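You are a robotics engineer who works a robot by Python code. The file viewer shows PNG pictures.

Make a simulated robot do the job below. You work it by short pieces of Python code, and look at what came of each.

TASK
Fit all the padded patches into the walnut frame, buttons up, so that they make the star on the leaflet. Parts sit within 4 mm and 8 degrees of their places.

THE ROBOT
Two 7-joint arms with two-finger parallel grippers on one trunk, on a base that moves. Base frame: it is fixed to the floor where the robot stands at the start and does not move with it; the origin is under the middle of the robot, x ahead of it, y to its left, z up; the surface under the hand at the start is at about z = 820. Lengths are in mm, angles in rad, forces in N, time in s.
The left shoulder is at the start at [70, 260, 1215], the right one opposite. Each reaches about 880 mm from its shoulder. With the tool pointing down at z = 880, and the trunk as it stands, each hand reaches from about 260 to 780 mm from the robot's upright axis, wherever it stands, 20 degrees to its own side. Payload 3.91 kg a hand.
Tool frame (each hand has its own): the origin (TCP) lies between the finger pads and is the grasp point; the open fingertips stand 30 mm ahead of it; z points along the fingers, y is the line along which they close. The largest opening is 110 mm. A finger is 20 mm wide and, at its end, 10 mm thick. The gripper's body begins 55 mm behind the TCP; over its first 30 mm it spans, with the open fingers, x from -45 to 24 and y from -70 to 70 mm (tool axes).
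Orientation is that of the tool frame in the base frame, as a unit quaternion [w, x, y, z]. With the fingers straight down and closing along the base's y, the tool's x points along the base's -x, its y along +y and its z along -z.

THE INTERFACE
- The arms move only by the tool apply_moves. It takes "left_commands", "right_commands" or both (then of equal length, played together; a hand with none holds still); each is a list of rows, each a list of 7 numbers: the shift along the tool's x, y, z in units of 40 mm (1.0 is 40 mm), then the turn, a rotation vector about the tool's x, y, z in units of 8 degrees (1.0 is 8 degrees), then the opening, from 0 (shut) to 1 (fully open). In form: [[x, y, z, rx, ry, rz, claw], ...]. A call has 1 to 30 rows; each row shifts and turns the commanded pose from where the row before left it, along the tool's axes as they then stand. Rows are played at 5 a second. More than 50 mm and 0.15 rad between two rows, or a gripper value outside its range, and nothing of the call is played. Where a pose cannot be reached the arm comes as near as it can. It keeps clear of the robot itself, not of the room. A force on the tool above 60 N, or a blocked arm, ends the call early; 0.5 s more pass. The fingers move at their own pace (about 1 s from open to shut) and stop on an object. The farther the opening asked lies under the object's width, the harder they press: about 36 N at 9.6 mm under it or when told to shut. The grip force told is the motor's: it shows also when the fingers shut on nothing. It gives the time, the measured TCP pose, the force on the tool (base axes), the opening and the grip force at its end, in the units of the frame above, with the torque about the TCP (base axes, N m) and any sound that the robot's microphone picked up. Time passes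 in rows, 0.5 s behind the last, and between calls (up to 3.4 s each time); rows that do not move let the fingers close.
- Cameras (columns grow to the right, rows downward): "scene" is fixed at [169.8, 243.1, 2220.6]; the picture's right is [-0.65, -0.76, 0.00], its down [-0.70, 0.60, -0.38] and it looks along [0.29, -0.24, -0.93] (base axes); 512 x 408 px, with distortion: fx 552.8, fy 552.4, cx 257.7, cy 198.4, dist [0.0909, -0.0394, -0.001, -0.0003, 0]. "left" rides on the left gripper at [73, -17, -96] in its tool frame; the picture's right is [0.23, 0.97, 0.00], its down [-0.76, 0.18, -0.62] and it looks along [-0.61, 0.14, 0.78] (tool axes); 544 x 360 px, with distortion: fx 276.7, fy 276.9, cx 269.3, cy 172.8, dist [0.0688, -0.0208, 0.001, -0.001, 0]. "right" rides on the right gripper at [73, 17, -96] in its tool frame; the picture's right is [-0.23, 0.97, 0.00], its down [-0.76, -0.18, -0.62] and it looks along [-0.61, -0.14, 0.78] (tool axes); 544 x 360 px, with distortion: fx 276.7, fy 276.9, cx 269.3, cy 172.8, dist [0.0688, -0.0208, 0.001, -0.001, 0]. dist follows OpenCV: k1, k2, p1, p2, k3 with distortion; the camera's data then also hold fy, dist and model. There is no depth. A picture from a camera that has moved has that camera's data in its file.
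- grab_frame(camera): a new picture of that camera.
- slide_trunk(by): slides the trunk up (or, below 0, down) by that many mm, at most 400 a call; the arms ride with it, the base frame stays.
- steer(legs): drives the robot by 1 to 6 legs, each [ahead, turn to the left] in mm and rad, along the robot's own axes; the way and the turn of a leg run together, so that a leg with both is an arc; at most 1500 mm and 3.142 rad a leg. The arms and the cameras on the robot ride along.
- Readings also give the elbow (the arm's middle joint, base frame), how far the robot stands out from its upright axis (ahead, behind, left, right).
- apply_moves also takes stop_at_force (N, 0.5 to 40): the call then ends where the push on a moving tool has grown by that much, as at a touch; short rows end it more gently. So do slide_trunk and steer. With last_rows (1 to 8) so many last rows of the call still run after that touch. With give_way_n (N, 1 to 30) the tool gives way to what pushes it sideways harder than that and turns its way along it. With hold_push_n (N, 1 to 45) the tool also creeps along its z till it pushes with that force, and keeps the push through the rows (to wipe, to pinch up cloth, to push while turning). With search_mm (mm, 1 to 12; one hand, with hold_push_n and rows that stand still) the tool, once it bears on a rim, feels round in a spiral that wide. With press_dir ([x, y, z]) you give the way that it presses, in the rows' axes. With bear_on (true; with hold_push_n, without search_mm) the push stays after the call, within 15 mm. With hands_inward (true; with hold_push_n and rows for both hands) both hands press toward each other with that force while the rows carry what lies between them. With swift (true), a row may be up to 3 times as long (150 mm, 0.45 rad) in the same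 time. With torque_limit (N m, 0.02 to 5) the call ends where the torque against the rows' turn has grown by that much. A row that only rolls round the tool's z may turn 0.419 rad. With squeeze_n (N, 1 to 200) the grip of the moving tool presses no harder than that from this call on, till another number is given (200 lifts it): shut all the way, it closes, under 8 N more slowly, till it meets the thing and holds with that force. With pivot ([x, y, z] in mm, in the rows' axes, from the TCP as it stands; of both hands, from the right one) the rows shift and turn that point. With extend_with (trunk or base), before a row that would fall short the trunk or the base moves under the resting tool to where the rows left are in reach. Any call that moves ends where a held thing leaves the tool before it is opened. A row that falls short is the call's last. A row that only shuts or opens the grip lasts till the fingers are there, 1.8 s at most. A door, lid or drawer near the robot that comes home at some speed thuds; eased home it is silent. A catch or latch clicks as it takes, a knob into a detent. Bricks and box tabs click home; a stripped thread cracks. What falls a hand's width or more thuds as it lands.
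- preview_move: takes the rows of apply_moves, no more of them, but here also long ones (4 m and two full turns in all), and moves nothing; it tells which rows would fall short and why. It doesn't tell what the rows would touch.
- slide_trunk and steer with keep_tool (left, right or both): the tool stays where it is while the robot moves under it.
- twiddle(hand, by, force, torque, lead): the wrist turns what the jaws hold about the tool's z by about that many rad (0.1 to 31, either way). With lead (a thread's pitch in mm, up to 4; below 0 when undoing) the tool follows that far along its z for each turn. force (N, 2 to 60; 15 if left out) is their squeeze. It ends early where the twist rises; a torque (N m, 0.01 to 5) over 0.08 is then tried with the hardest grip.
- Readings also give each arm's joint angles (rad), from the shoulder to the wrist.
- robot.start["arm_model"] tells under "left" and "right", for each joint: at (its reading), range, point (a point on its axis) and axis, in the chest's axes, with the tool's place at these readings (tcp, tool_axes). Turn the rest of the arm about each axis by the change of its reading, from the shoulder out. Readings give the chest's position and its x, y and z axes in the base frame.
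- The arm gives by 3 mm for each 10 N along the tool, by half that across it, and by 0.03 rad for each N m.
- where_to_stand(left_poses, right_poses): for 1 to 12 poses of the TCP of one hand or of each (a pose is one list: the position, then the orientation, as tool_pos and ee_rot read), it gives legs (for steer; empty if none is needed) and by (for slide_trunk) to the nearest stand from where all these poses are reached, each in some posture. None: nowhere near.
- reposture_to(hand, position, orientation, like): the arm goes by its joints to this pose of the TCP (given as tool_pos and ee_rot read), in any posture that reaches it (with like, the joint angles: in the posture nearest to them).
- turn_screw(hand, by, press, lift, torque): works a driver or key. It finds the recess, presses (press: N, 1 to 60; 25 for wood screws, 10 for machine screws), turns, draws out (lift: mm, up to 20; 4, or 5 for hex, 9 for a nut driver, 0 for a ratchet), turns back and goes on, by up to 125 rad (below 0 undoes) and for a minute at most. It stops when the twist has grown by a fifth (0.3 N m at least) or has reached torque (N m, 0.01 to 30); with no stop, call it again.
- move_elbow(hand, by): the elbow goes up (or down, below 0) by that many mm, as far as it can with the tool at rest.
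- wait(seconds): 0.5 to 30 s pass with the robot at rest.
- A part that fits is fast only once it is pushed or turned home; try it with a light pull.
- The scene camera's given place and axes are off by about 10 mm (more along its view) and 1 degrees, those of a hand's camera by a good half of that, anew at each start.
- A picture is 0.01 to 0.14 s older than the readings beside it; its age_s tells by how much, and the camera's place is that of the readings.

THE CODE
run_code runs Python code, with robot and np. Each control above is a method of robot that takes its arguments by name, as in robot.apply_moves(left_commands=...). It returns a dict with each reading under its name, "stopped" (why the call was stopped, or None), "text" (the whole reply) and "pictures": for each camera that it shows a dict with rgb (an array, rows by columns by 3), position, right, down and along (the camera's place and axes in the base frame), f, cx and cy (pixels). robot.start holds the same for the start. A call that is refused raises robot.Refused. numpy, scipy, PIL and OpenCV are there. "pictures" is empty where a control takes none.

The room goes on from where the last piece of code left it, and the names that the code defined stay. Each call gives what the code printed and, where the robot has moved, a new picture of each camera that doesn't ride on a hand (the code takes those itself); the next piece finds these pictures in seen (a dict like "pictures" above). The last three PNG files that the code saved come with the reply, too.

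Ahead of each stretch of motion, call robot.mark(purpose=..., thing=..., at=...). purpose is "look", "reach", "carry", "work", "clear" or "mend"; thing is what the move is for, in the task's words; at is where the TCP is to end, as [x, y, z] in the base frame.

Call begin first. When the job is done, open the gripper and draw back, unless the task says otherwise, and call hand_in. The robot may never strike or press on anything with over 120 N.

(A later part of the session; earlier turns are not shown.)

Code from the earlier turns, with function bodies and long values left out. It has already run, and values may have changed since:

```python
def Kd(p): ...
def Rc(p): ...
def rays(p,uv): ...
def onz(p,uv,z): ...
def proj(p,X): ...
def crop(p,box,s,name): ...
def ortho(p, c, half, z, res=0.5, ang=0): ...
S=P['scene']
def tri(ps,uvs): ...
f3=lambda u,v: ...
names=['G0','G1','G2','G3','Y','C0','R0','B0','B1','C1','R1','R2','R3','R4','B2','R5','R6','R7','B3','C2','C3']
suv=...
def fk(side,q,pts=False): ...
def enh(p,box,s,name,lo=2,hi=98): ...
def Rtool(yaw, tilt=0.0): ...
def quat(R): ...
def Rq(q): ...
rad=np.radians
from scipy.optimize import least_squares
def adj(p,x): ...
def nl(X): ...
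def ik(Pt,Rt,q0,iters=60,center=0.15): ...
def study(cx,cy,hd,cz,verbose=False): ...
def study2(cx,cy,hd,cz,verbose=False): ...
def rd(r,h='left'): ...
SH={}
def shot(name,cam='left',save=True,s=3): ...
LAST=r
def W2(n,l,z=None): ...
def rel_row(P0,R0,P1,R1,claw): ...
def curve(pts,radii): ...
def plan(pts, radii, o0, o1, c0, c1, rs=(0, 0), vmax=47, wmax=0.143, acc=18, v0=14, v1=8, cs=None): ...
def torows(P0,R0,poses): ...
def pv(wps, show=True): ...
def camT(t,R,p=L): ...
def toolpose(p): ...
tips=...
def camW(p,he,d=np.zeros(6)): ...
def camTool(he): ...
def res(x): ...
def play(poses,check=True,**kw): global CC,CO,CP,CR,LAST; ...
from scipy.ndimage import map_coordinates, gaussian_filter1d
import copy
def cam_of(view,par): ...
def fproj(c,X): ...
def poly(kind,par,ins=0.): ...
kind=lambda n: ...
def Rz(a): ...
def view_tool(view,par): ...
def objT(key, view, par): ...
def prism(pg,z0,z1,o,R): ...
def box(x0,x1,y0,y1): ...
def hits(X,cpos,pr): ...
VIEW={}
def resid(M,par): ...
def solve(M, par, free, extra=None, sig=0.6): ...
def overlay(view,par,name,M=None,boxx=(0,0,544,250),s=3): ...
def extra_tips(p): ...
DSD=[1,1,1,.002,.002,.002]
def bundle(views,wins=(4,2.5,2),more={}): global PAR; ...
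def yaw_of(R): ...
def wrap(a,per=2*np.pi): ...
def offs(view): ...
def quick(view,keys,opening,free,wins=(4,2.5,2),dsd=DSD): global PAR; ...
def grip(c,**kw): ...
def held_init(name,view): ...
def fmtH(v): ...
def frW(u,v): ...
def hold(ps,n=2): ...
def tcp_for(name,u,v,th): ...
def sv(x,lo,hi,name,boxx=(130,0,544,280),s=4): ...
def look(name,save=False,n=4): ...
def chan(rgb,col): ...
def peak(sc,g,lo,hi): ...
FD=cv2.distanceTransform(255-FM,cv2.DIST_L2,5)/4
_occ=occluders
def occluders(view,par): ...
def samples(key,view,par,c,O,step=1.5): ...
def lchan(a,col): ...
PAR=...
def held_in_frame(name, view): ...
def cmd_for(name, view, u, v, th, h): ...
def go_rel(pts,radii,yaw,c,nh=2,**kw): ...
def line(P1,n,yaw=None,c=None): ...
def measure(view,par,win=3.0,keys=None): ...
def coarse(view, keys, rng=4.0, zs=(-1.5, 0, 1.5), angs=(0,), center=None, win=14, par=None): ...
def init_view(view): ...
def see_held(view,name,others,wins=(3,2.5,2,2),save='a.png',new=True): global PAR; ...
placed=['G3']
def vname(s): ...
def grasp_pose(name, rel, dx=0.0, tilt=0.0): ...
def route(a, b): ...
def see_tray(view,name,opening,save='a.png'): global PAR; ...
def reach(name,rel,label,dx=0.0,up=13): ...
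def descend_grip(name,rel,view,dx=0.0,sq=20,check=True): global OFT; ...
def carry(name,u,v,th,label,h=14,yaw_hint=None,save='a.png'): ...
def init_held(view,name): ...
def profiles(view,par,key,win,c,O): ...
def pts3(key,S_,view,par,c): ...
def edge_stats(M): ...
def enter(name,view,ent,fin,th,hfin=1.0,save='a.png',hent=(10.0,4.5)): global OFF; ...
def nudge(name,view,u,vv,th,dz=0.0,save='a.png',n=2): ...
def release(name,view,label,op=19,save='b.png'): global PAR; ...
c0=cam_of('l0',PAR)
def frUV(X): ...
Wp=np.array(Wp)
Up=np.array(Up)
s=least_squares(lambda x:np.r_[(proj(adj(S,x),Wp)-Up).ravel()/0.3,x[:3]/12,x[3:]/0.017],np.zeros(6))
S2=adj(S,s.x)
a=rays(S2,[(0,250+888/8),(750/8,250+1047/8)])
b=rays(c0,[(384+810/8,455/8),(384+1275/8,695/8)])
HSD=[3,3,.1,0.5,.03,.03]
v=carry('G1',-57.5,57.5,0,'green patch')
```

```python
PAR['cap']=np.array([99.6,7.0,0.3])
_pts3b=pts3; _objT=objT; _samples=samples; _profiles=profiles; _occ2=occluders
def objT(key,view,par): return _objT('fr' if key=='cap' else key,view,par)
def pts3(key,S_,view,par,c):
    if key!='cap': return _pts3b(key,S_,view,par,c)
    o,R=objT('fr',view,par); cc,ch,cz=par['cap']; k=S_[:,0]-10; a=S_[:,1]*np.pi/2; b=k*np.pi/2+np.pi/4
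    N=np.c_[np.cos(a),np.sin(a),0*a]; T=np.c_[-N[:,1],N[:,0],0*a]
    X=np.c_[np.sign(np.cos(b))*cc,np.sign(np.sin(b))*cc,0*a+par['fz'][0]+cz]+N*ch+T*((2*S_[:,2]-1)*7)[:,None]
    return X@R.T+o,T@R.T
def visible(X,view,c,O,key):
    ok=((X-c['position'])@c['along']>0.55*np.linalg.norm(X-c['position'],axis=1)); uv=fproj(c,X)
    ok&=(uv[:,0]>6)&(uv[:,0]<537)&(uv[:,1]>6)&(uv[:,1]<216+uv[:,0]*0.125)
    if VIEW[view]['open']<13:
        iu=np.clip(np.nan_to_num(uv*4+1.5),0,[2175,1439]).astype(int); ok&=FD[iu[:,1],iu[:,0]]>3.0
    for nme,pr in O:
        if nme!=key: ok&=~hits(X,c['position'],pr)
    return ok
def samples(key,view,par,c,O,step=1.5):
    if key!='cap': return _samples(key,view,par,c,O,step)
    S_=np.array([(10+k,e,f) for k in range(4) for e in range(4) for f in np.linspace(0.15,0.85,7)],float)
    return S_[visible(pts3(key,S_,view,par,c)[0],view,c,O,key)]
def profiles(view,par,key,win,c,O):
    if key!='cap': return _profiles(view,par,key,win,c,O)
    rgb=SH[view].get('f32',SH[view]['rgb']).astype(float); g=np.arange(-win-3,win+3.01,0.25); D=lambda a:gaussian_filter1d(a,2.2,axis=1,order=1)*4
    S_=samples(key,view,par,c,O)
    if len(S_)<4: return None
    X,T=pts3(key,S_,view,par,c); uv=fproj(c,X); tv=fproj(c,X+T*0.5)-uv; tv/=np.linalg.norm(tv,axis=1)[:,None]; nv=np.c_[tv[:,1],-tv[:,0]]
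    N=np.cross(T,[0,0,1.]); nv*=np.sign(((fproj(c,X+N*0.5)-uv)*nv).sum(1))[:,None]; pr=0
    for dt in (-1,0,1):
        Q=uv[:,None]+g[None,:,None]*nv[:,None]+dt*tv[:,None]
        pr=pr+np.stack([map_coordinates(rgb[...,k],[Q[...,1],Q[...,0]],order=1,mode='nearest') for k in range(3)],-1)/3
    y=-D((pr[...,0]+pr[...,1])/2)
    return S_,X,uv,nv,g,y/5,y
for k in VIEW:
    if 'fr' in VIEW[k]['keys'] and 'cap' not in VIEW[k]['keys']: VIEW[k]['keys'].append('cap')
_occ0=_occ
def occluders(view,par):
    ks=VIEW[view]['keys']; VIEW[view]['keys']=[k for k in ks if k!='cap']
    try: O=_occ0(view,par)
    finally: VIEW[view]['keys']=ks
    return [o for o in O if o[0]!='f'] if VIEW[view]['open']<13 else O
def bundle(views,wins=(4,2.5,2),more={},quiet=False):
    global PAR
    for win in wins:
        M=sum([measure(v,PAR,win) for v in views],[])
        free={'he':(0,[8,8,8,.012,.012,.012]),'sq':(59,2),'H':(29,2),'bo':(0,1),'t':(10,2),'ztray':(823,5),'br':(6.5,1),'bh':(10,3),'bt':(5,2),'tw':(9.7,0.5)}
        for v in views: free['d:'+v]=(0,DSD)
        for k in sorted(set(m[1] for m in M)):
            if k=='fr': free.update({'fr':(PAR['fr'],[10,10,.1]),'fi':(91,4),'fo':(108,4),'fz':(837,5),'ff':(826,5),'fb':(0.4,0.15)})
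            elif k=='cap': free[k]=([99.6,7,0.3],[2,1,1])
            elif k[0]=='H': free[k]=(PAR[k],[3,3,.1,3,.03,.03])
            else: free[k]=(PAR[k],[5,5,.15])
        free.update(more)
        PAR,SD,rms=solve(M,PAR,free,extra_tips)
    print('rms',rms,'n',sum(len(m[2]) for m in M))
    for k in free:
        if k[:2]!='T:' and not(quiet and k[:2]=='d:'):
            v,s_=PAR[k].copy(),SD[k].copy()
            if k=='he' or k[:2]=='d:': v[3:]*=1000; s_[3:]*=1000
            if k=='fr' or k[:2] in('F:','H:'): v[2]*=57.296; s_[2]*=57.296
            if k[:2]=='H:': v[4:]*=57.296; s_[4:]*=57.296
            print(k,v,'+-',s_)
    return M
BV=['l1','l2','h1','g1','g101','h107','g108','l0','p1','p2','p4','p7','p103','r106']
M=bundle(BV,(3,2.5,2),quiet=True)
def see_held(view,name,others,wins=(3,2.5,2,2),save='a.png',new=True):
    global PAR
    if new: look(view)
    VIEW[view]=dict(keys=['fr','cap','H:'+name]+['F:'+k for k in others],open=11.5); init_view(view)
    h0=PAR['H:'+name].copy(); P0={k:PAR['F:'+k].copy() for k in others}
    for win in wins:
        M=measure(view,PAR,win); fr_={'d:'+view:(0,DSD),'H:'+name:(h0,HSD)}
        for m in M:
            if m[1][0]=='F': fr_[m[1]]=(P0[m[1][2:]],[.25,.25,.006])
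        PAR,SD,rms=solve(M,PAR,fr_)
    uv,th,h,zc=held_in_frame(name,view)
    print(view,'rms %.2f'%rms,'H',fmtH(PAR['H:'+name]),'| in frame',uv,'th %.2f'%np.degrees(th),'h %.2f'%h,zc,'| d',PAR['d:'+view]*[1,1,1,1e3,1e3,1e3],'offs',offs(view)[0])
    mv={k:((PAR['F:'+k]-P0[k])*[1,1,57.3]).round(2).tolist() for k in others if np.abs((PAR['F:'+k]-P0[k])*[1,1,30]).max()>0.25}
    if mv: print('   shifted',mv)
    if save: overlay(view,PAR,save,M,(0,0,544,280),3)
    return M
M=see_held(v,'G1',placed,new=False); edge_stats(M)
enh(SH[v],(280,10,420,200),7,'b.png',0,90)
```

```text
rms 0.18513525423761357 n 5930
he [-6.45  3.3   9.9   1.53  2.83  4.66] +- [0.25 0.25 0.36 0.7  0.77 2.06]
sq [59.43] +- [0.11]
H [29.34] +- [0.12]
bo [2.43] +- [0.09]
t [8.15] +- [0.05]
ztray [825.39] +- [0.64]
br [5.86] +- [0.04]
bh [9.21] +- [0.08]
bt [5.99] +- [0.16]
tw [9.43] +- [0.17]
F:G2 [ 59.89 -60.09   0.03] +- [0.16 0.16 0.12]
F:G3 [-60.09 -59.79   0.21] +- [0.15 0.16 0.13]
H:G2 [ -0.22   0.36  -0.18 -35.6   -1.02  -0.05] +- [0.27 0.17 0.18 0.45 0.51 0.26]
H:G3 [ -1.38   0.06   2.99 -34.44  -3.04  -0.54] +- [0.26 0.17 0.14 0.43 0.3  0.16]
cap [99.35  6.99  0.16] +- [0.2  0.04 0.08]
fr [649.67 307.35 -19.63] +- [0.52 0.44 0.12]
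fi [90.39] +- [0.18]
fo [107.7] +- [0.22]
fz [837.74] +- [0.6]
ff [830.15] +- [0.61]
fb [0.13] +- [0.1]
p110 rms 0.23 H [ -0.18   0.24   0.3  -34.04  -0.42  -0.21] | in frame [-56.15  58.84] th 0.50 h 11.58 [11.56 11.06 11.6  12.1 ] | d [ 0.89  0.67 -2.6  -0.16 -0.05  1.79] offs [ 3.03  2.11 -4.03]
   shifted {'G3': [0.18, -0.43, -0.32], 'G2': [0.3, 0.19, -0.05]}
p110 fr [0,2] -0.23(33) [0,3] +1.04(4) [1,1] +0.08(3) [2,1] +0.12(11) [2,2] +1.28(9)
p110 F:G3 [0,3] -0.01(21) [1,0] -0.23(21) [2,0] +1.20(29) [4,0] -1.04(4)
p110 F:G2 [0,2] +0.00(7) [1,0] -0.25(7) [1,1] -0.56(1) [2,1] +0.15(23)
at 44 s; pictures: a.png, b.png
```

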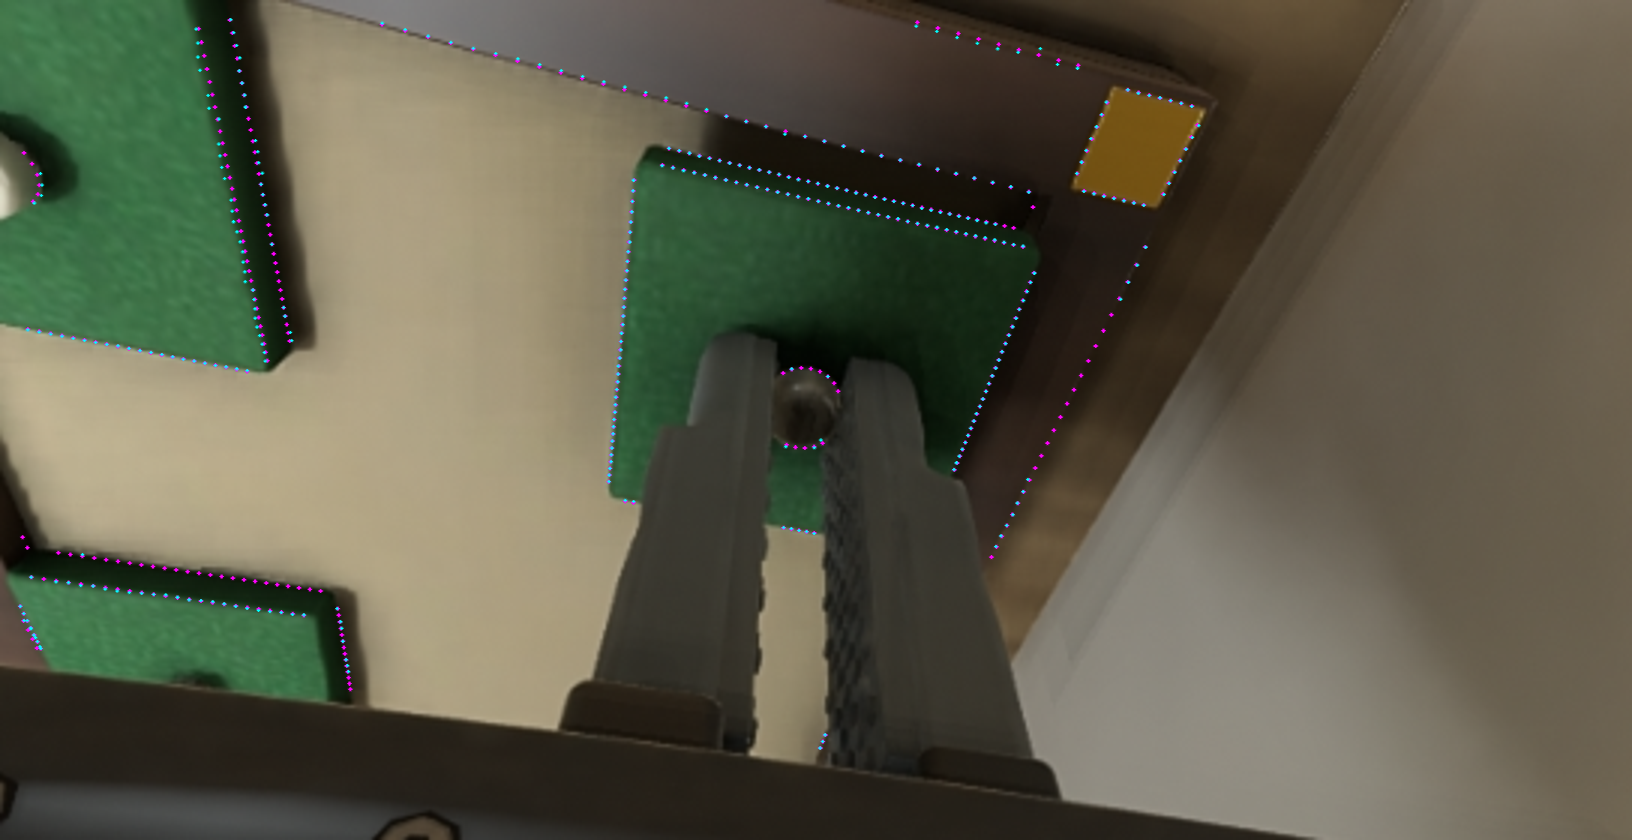

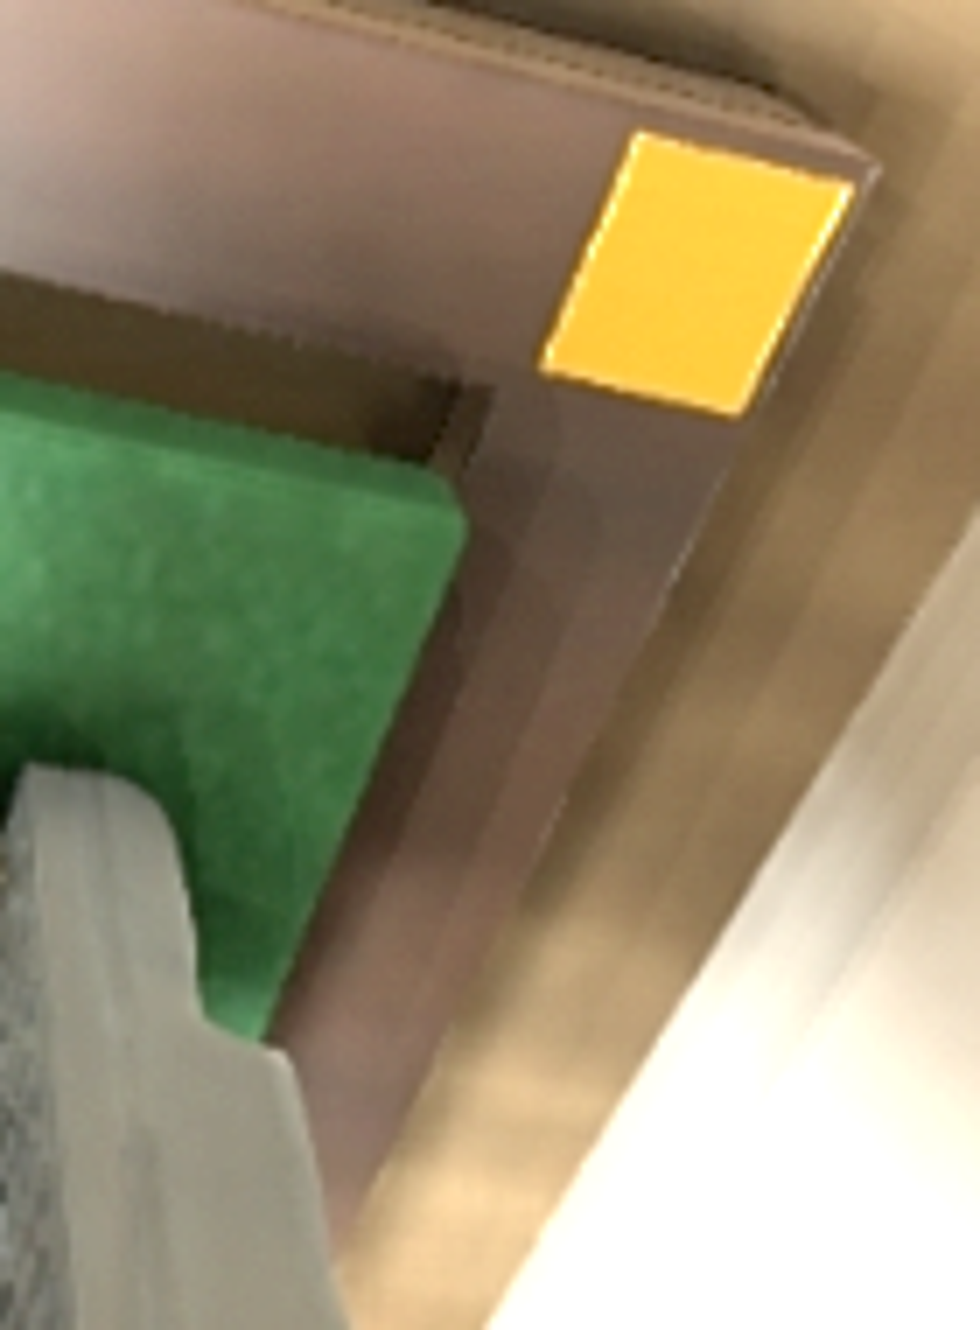

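```python
sv_=copy.deepcopy(PAR)
for dz in (0.5,-1,-2.5):
    par=copy.deepcopy(sv_); par['F:G3']=np.array([-60.09,-59.79,rad(.21)]); par['F:G2']=np.array([59.89,-60.09,0]); par['d:'+v]=np.array([0,0,dz,0,0,0.])
    G,sc=coarse(v,['fr','cap','F:G3','F:G2'],zs=(0,),par=par); par['d:'+v][:3]-=G[:3]
    for win in (4,3,2.5):
        M=measure(v,par,win,['fr','cap','F:G3','F:G2']); par,SD,rms=solve(M,par,{'d:'+v:([0,0,dz,0,0,0],[1,1,.02,.003,.003,.003])})
    print(dz,sc,rms,par['d:'+v]*[1,1,1,1e3,1e3,1e3],sum(len(m[2]) for m in M))
    if dz==0.5: overlay(v,par,'a.png',M,(0,0,420,250),4)
enh(SH[v],(0,0,150,240),6,'b.png',0,70)
```

```text
0.5 0.48032756855209713 0.8629060597414621 [ 0.8   1.87  0.49 10.63  3.67 -5.17] 185
-1 0.5662929440727523 0.8679785973251655 [ 0.88  1.5  -1.    4.78  2.38 -3.1 ] 192
-2.5 0.6524121127600482 0.4965044725793081 [ 0.73  0.62 -2.51  1.31 -2.98  0.68] 205
at 44 s; pictures: a.png, b.png
```

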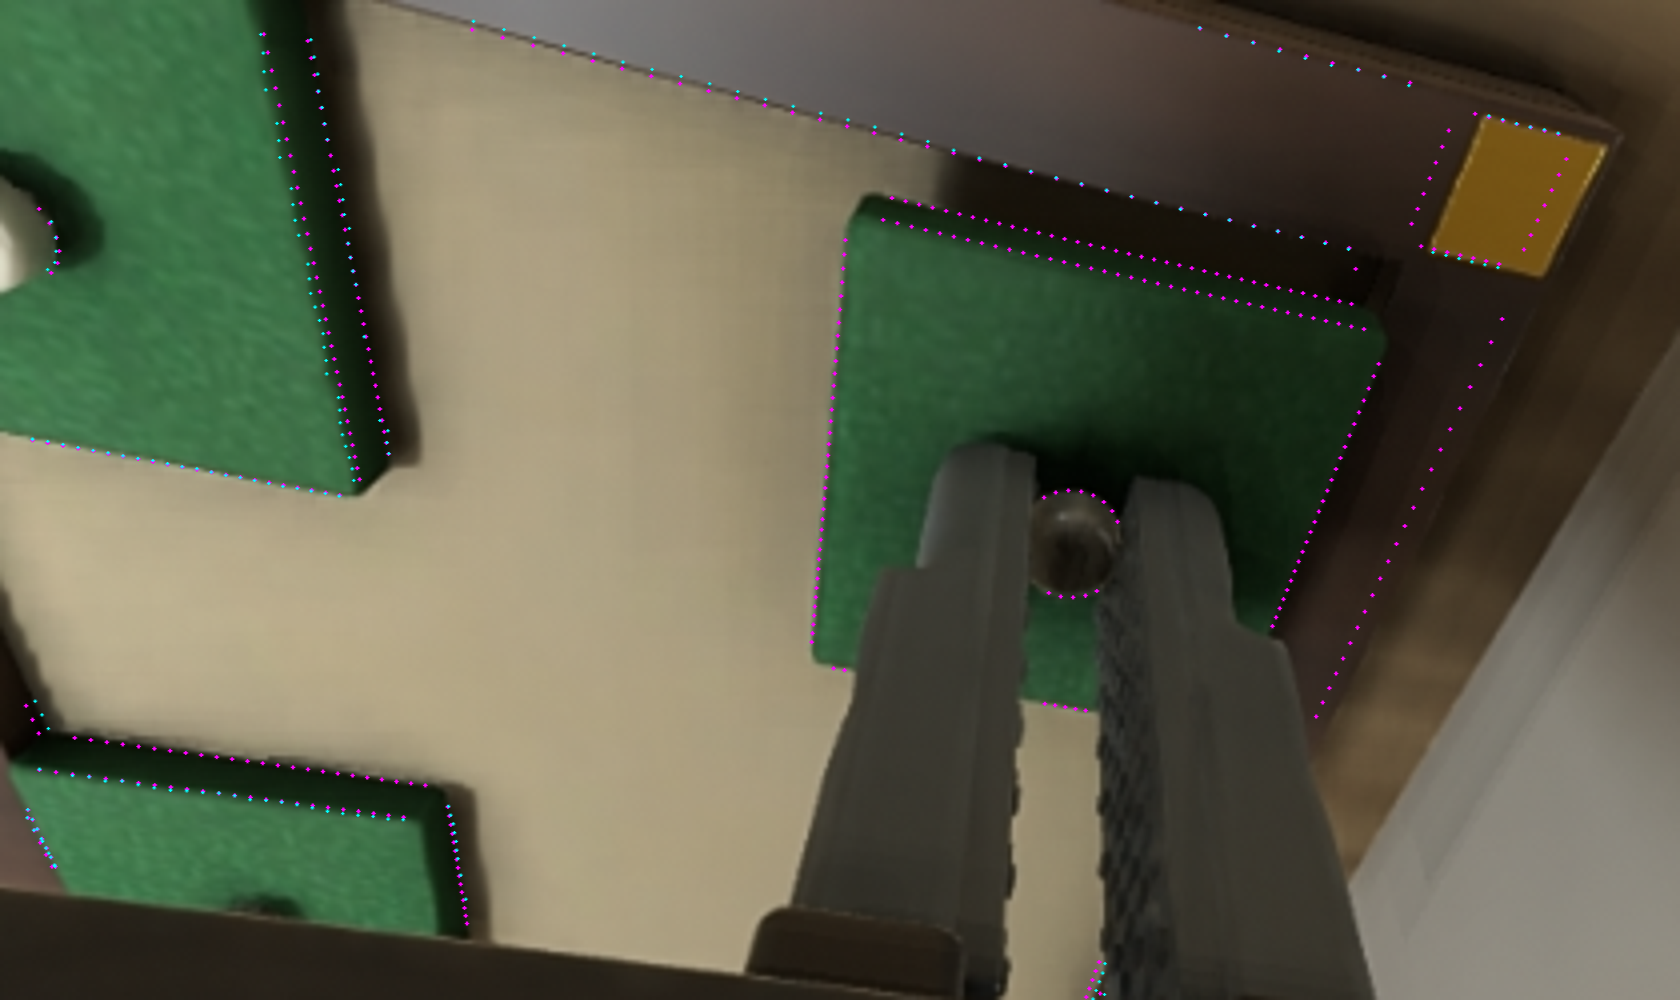

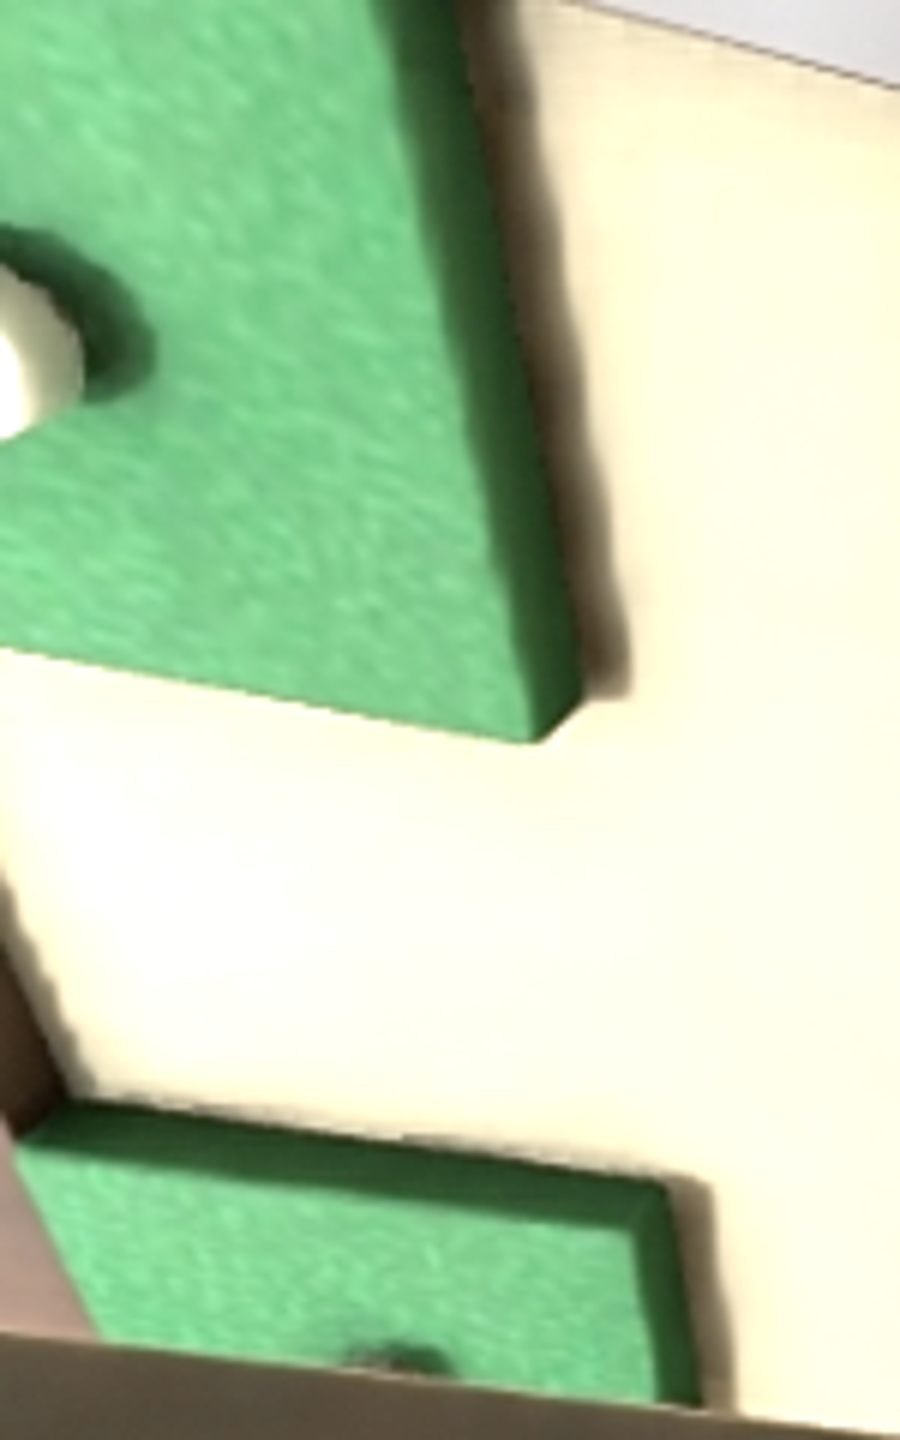

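```python
PAR['in']=np.zeros(5)
_camT=camT
def lens(c,par):
    a=par['in']; c['f']=c['f']*(1+a[0]); c['fy']=c['fy']*(1+a[0]); c['cx']=c['cx']+a[1]; c['cy']=c['cy']+a[2]; c['dist']=c['dist']+[a[3],a[4],0,0,0]; return c
def cam_of(view,par): return lens(camW(SH[view],par['he'],par.get('d:'+view,np.zeros(6))),par)
def extra_tips(p):
    w=p['tw'][0]; c=lens(camTool(p['he']),p)
    return ((fproj(c,np.array([[w,-55,30],[-w,-55,30],[w,55,30],[-w,55,30.]]))-tips)/0.7).ravel()
BV.append(v)
M=bundle(BV,(3,2.5,2)); edge_stats(M); P_a=copy.deepcopy(PAR)
M=bundle(BV,(2.5,2),{'in':(0,[.01,3,3,.02,.02])},quiet=True); print(PAR['in']*[100,1,1,100,100],PAR['d:'+v]); P_b=copy.deepcopy(PAR)
```

```text
rms 0.19192580506309592 n 6282
he [-6.43  3.24  9.92  1.39  2.62  4.21] +- [0.25 0.24 0.35 0.68 0.74 2.  ]
sq [59.36] +- [0.11]
H [29.3] +- [0.12]
bo [2.44] +- [0.09]
t [8.18] +- [0.04]
ztray [825.55] +- [0.62]
br [5.85] +- [0.04]
bh [9.2] +- [0.08]
bt [6.01] +- [0.16]
tw [9.43] +- [0.17]
d:l1 [-0.15  1.11 -0.24  1.52  0.44 -1.41] +- [0.69 0.62 0.63 1.33 1.43 1.11]
d:l2 [ 1.34 -0.29  0.7  -0.99 -2.02  1.22] +- [0.63 0.67 0.67 1.45 1.49 1.07]
d:h1 [-0.47  0.21  0.24  0.86 -0.19  0.11] +- [0.39 0.39 0.42 1.27 1.38 0.98]
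d:g1 [ 0.37 -0.01  0.61  0.36  1.42 -0.2 ] +- [0.43 0.42 0.42 1.02 1.27 1.04]
d:g101 [-0.11 -0.11 -0.61  1.65  0.95  1.78] +- [0.39 0.39 0.42 1.22 1.35 0.98]
d:h107 [-0.36  0.27 -0.55  0.18  1.5  -1.44] +- [0.42 0.42 0.42 1.42 1.49 1.08]
d:g108 [-0.63 -1.19 -0.24 -0.62  0.55 -0.69] +- [0.42 0.42 0.42 1.3  1.43 1.08]
d:l0 [-0.08 -0.11 -0.2   0.61 -1.64  0.48] +- [0.58 0.53 0.63 1.14 1.46 0.95]
d:p1 [ 0.54  0.81 -0.77 -2.84  0.19  0.54] +- [0.37 0.39 0.4  1.58 1.12 0.87]
d:p2 [-0.89 -0.45  1.23 -2.65 -0.37  0.44] +- [0.37 0.39 0.4  1.53 1.16 0.87]
d:p4 [ 0.05  0.14  0.21 -1.77  0.3   2.24] +- [0.37 0.38 0.39 1.39 1.2  0.87]
d:p7 [ 0.05  0.48  0.61  1.64 -1.01  1.17] +- [0.37 0.37 0.39 1.17 1.15 0.88]
d:p103 [-0.51 -1.45  1.05  2.2  -0.43 -2.28] +- [0.42 0.42 0.39 1.35 1.6  1.12]
d:r106 [ 0.12 -0.12  0.1   1.71  1.79 -1.67] +- [0.41 0.41 0.38 1.11 1.56 1.04]
d:p110 [ 0.72  0.71 -2.46 -1.57 -1.69  0.08] +- [0.44 0.43 0.39 1.34 1.55 0.9 ]
F:G2 [ 59.93 -60.03   0.05] +- [0.15 0.14 0.12]
F:G3 [-60.09 -59.89   0.09] +- [0.13 0.14 0.11]
H:G1 [ -0.26   0.22   0.32 -33.9   -0.41  -0.24] +- [0.26 0.17 0.18 0.43 0.51 0.26]
H:G2 [ -0.29   0.34  -0.15 -35.47  -0.98  -0.09] +- [0.26 0.17 0.18 0.44 0.51 0.26]
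H:G3 [ -1.45   0.04   3.02 -34.31  -3.02  -0.58] +- [0.26 0.17 0.14 0.42 0.3  0.16]
cap [99.3   6.98  0.2 ] +- [0.19 0.03 0.08]
fr [649.49 307.27 -19.62] +- [0.48 0.41 0.12]
fi [90.38] +- [0.17]
fo [107.64] +- [0.21]
fz [838.19] +- [0.57]
ff [830.59] +- [0.58]
fb [0.1] +- [0.09]
l0 fr [0,0] -0.19(60) [0,1] +0.18(27) [0,2] +0.08(58) [0,3] +0.12(54) [1,0] +0.07(60) [1,1] -0.09(27) [2,0] +0.02(60) [2,1] -0.00(28) [2,2] -0.03(26) [2,3] -0.07(60)
p1 fr [0,1] +0.18(45) [0,2] -0.13(57) [0,3] +0.17(22) [1,1] -0.01(51) [2,1] -0.46(38) [2,2] +0.37(29) [2,3] -0.06(51)
p2 fr [0,1] +0.18(41) [0,2] -0.29(44) [0,3] +0.13(6) [1,1] -0.04(47) [2,1] -0.13(33) [2,2] +0.36(33) [2,3] -0.04(48)
p4 fr [0,1] +0.18(33) [0,2] -0.32(47) [0,3] +0.15(35) [1,1] -0.04(40) [2,1] -0.17(26) [2,2] +0.38(30) [2,3] -0.13(44)
p7 fr [0,1] +0.21(34) [0,2] -0.20(51) [0,3] +0.00(11) [1,1] -0.01(39) [2,1] -0.17(27) [2,2] +0.40(39) [2,3] -0.18(29)
p7 F:G3 [0,0] -0.02(20) [0,2] +0.11(22) [0,3] -0.40(12) [2,1] -0.14(37) [3,0] -0.37(11) [4,0] +0.04(6)
p103 fr [0,0] +0.05(35) [0,1] +0.09(16) [0,3] +0.14(5) [1,0] +0.16(34) [1,1] +0.05(18) [2,0] -0.18(35) [2,1] -0.18(10) [2,3] +0.01(23)
r106 fr [0,0] +0.07(37) [0,1] +0.09(10) [0,3] -0.06(17) [1,0] +0.16(31) [1,1] -0.02(13) [2,0] -0.16(32) [2,1] -0.14(4) [2,3] +0.06(23)
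r106 F:G2 [0,0] +0.20(18) [0,2] +0.04(21) [0,3] +0.11(11) [1,1] +0.09(25) [2,1] -0.14(37) [3,0] -0.60(5) [4,0] +0.08(7)
p110 fr [0,2] -0.22(33) [0,3] +0.91(5) [1,1] +0.20(3) [2,1] +0.17(11) [2,2] +1.28(9)
p110 F:G3 [0,3] -0.02(21) [1,0] -0.25(21) [2,0] +1.43(29) [4,0] -0.98(4)
p110 F:G2 [0,2] +0.11(7) [1,0] -0.28(7) [1,1] -0.65(2) [2,1] +0.18(23)
rms 0.18876423851159013 n 6220
he [-7.06  3.38 10.65  2.94  6.64  5.57] +- [0.32 0.25 0.43 0.79 1.53 2.02]
sq [59.57] +- [0.13]
H [29.39] +- [0.13]
bo [2.47] +- [0.1]
t [8.23] +- [0.04]
ztray [825.32] +- [0.63]
br [5.87] +- [0.04]
bh [9.22] +- [0.08]
bt [6.01] +- [0.16]
tw [9.43] +- [0.17]
F:G2 [ 60.15 -60.29   0.02] +- [0.16 0.17 0.12]
F:G3 [-60.39 -60.16   0.08] +- [0.16 0.16 0.11]
H:G1 [  0.     0.29   0.31 -34.37  -0.22  -0.2 ] +- [0.27 0.17 0.18 0.45 0.51 0.26]
H:G2 [ -0.04   0.4   -0.16 -35.92  -0.83  -0.03] +- [0.27 0.17 0.18 0.45 0.5  0.26]
H:G3 [ -1.19   0.11   2.99 -34.78  -2.91  -0.53] +- [0.26 0.17 0.14 0.43 0.31 0.16]
cap [99.75  7.01  0.18] +- [0.23 0.03 0.08]
fr [649.8  307.41 -19.65] +- [0.49 0.41 0.12]
fi [90.77] +- [0.21]
fo [108.11] +- [0.25]
fz [837.77] +- [0.58]
ff [830.19] +- [0.59]
fb [0.1] +- [0.1]
in [-0.01 -0.41 -1.1  -0.01  0.01] +- [0.   0.21 0.42 0.   0.  ]
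[-0.54 -0.41 -1.1  -0.75  0.62] [ 0.73  1.26 -2.47 -0.   -0.    0.  ]
at 44 s; pictures: none, as the robot has not moved
```

```python
PAR=copy.deepcopy(P_a)
print(held_in_frame('G1',v))
v=enter('G1',v,(-57.5,57.3),(-59.8,59.6),0,hent=(9.0,4.5))
```

```text
(array([-56.18,  58.93]), np.float64(0.00722567416417963), np.float64(11.382694966970917), array([11.42, 10.76, 11.35, 12.  ]))
t 45.7 rows 6 stop None cmd [610.33 381.12 877.56] err [2.17 1.58 1.34] rot_err(mrad) [-4.63 -3.24 -1.91] F [0.9, 0.2, 0.0] open 10.5 grip 19.3 q [1.285, 2.292, -2.005, 1.471, -0.932, 0.25, 1.491]
   torque [-0.05, -0.03, 0.03]
e111 rms 0.25 H [ -0.25   0.18   0.29 -33.98  -0.44  -0.15] | in frame [-60.1   57.44] th -0.05 h 3.14 [3.12 2.68 3.17 3.61] | d [-0.15 -1.44 -0.78 -0.48 -0.8   2.07] offs [ 1.87  0.18 -1.67]
   shifted {'G3': [0.02, -0.27, -0.16]}
at 46 s; pictures: scene, a.png
```

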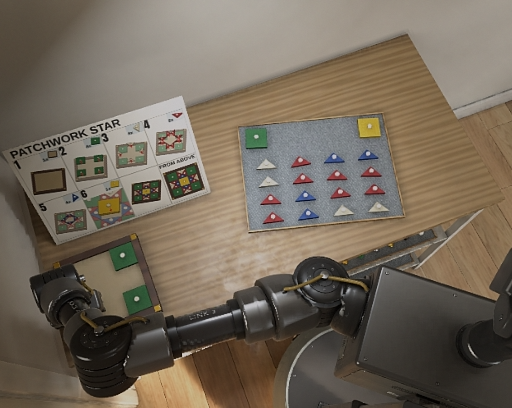

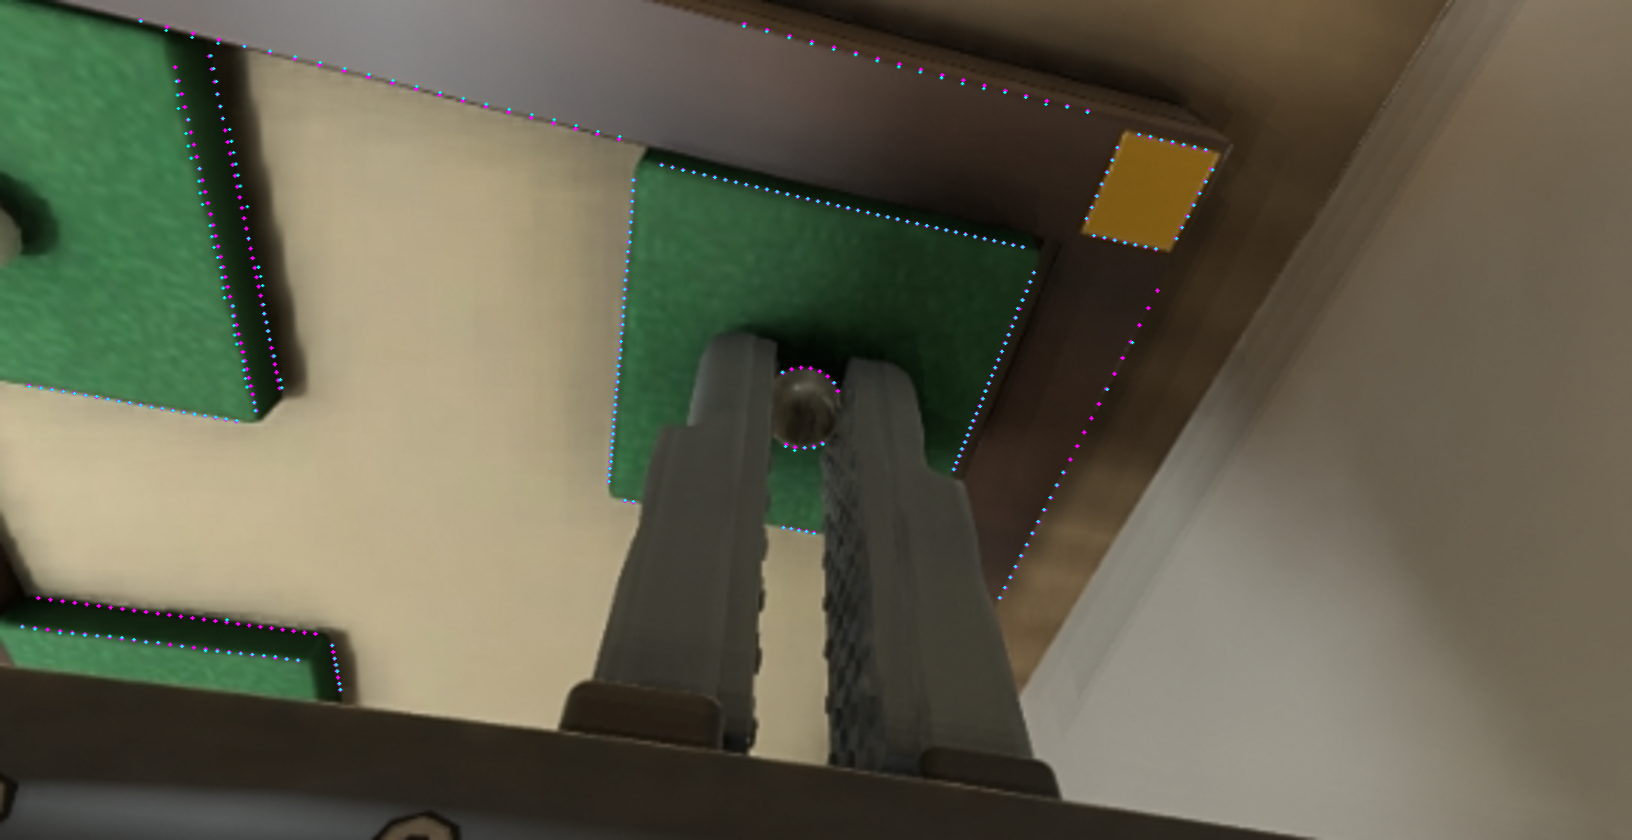

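```python
v=nudge('G1',v,-60.4,60.7,0,dz=-2.8,n=3)
```

```text
t 46.7 rows 4 stop None cmd [611.14 384.3  874.76] err [2.36 2.2  0.54] rot_err(mrad) [-4.63 -3.24 -2.73] F [1.5, -1.5, 0.9] open 10.5 grip 19.7 q [1.292, 2.286, -2.018, 1.45, -0.927, 0.257, 1.482]
   torque [-0.06, -0.06, 0.09]
n112 rms 0.27 H [ -0.09   0.12   0.34 -34.2   -0.2   -0.32] | in frame [-59.94  60.88] th 0.10 h -0.19 [-0.07 -0.64 -0.31  0.25] | d [ 0.95 -0.32 -1.08  0.51  0.06  3.48] offs [ 2.31  0.35 -1.98]
at 47 s; pictures: scene, a.png
```

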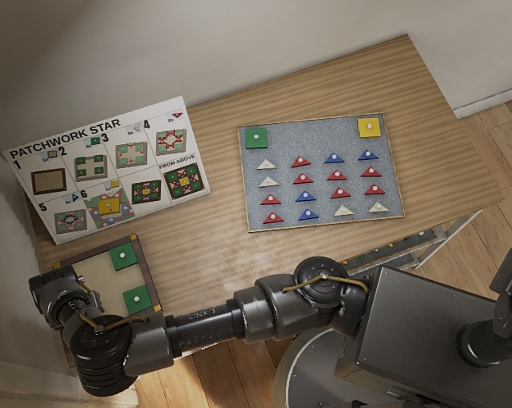

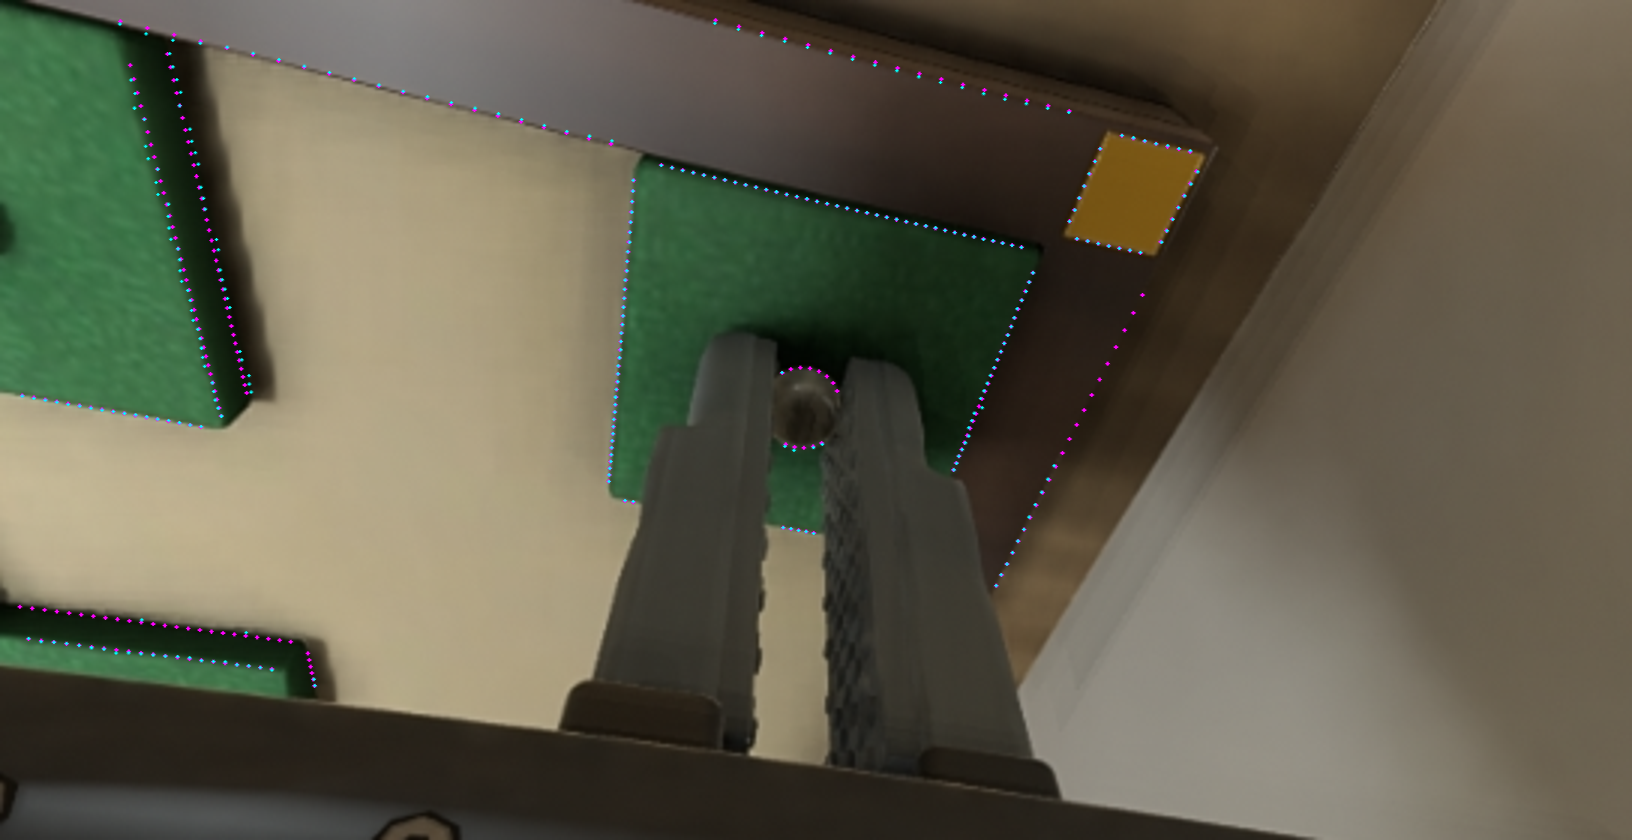

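```python
OFF=offs(v)[0]
v=release('G1',v,'green patch',save='c.png')
v=reach('G0',0,'green patch')
descend_grip('G0',0,v)
v=carry('G0',57.5,57.5,0,'green patch')
```

```text
t 47.3 rows 1 stop None cmd [611.14 384.3  874.76] err [-0.44  2.8   1.04] rot_err(mrad) [-2.66 -3.59 -0.77] F [-0.2, 0.7, -0.4] open 19.4 grip 0.1 q [1.293, 2.288, -2.021, 1.449, -0.925, 0.257, 1.48]
r113 rms 0.38 top in hand z -34.55 {'G3': [-59.81, -60.71, -0.32], 'G2': [60.24, -59.9, 0.11], 'G1': [-60.15, 60.67, 0.3]}
t 51.3 rows 19 stop None cmd [ 711.32 -252.22  881.52] err [ 4.58  1.02 -1.02] rot_err(mrad) [-1.88  0.67  2.53] F [0.2, -0.3, -0.5] open 19.4 grip 0.1 q [1.621, 0.997, -1.944, 1.333, -1.255, 0.105, 2.288]
h114 rms 0.27 top in hand [ -0.32   0.1  -46.93] rel 0.1 offs [ 3.91  0.66 -0.86] moved [0.07 0.04 0.09]
t 52.1 rows 2 stop None cmd [ 711.08 -252.06  868.6 ] err [3.72 1.06 1.2 ] rot_err(mrad) [-2.56 -1.21  6.29] F [0.1, -0.6, -0.2] open 19.4 grip 0.0 q [1.595, 0.995, -1.941, 1.326, -1.229, 0.094, 2.288]
g115 rms 0.23 top in hand [  0.36   0.23 -34.76] rel 0.2 offs [ 3.75  0.78 -0.1 ] moved [ 0.25  0.04 -0.04]
t 53.3 rows 1 stop None cmd [ 711.08 -252.06  868.6 ] err [3.52 1.26 0.9 ] rot_err(mrad) [-1.88  0.67  6.29] F [-0.3, 0.5, 0.5] open 10.6 grip 19.8 q [1.593, 0.995, -1.941, 1.326, -1.229, 0.096, 2.286]
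c116 rms 0.18 H [  0.2    0.31  -0.32 -34.65  -0.29  -0.63]
t 57.6 rows 20 stop None cmd [720.35 341.55 889.41] err [0.45 2.55 1.29] rot_err(mrad) [-1.97  0.34  1.17] F [-0.1, -1.0, -0.2] open 10.6 grip 19.3 q [1.21, 1.998, -1.904, 1.131, -1.011, 0.405, 1.513]
p117 rms 0.19 H [  0.08   0.23  -0.18 -34.62  -0.23   0.15] | in frame [56.82 58.44] th 0.19 h 14.19 [13.97 13.99 14.42 14.39] | d [ 0.88  1.39 -1.87  0.94 -0.77 -1.41] offs [ 2.08  1.58 -1.82]
   shifted {'G2': [-0.38, -0.23, -0.12]}
at 58 s; pictures: scene, c.png, b.png, a.png
```

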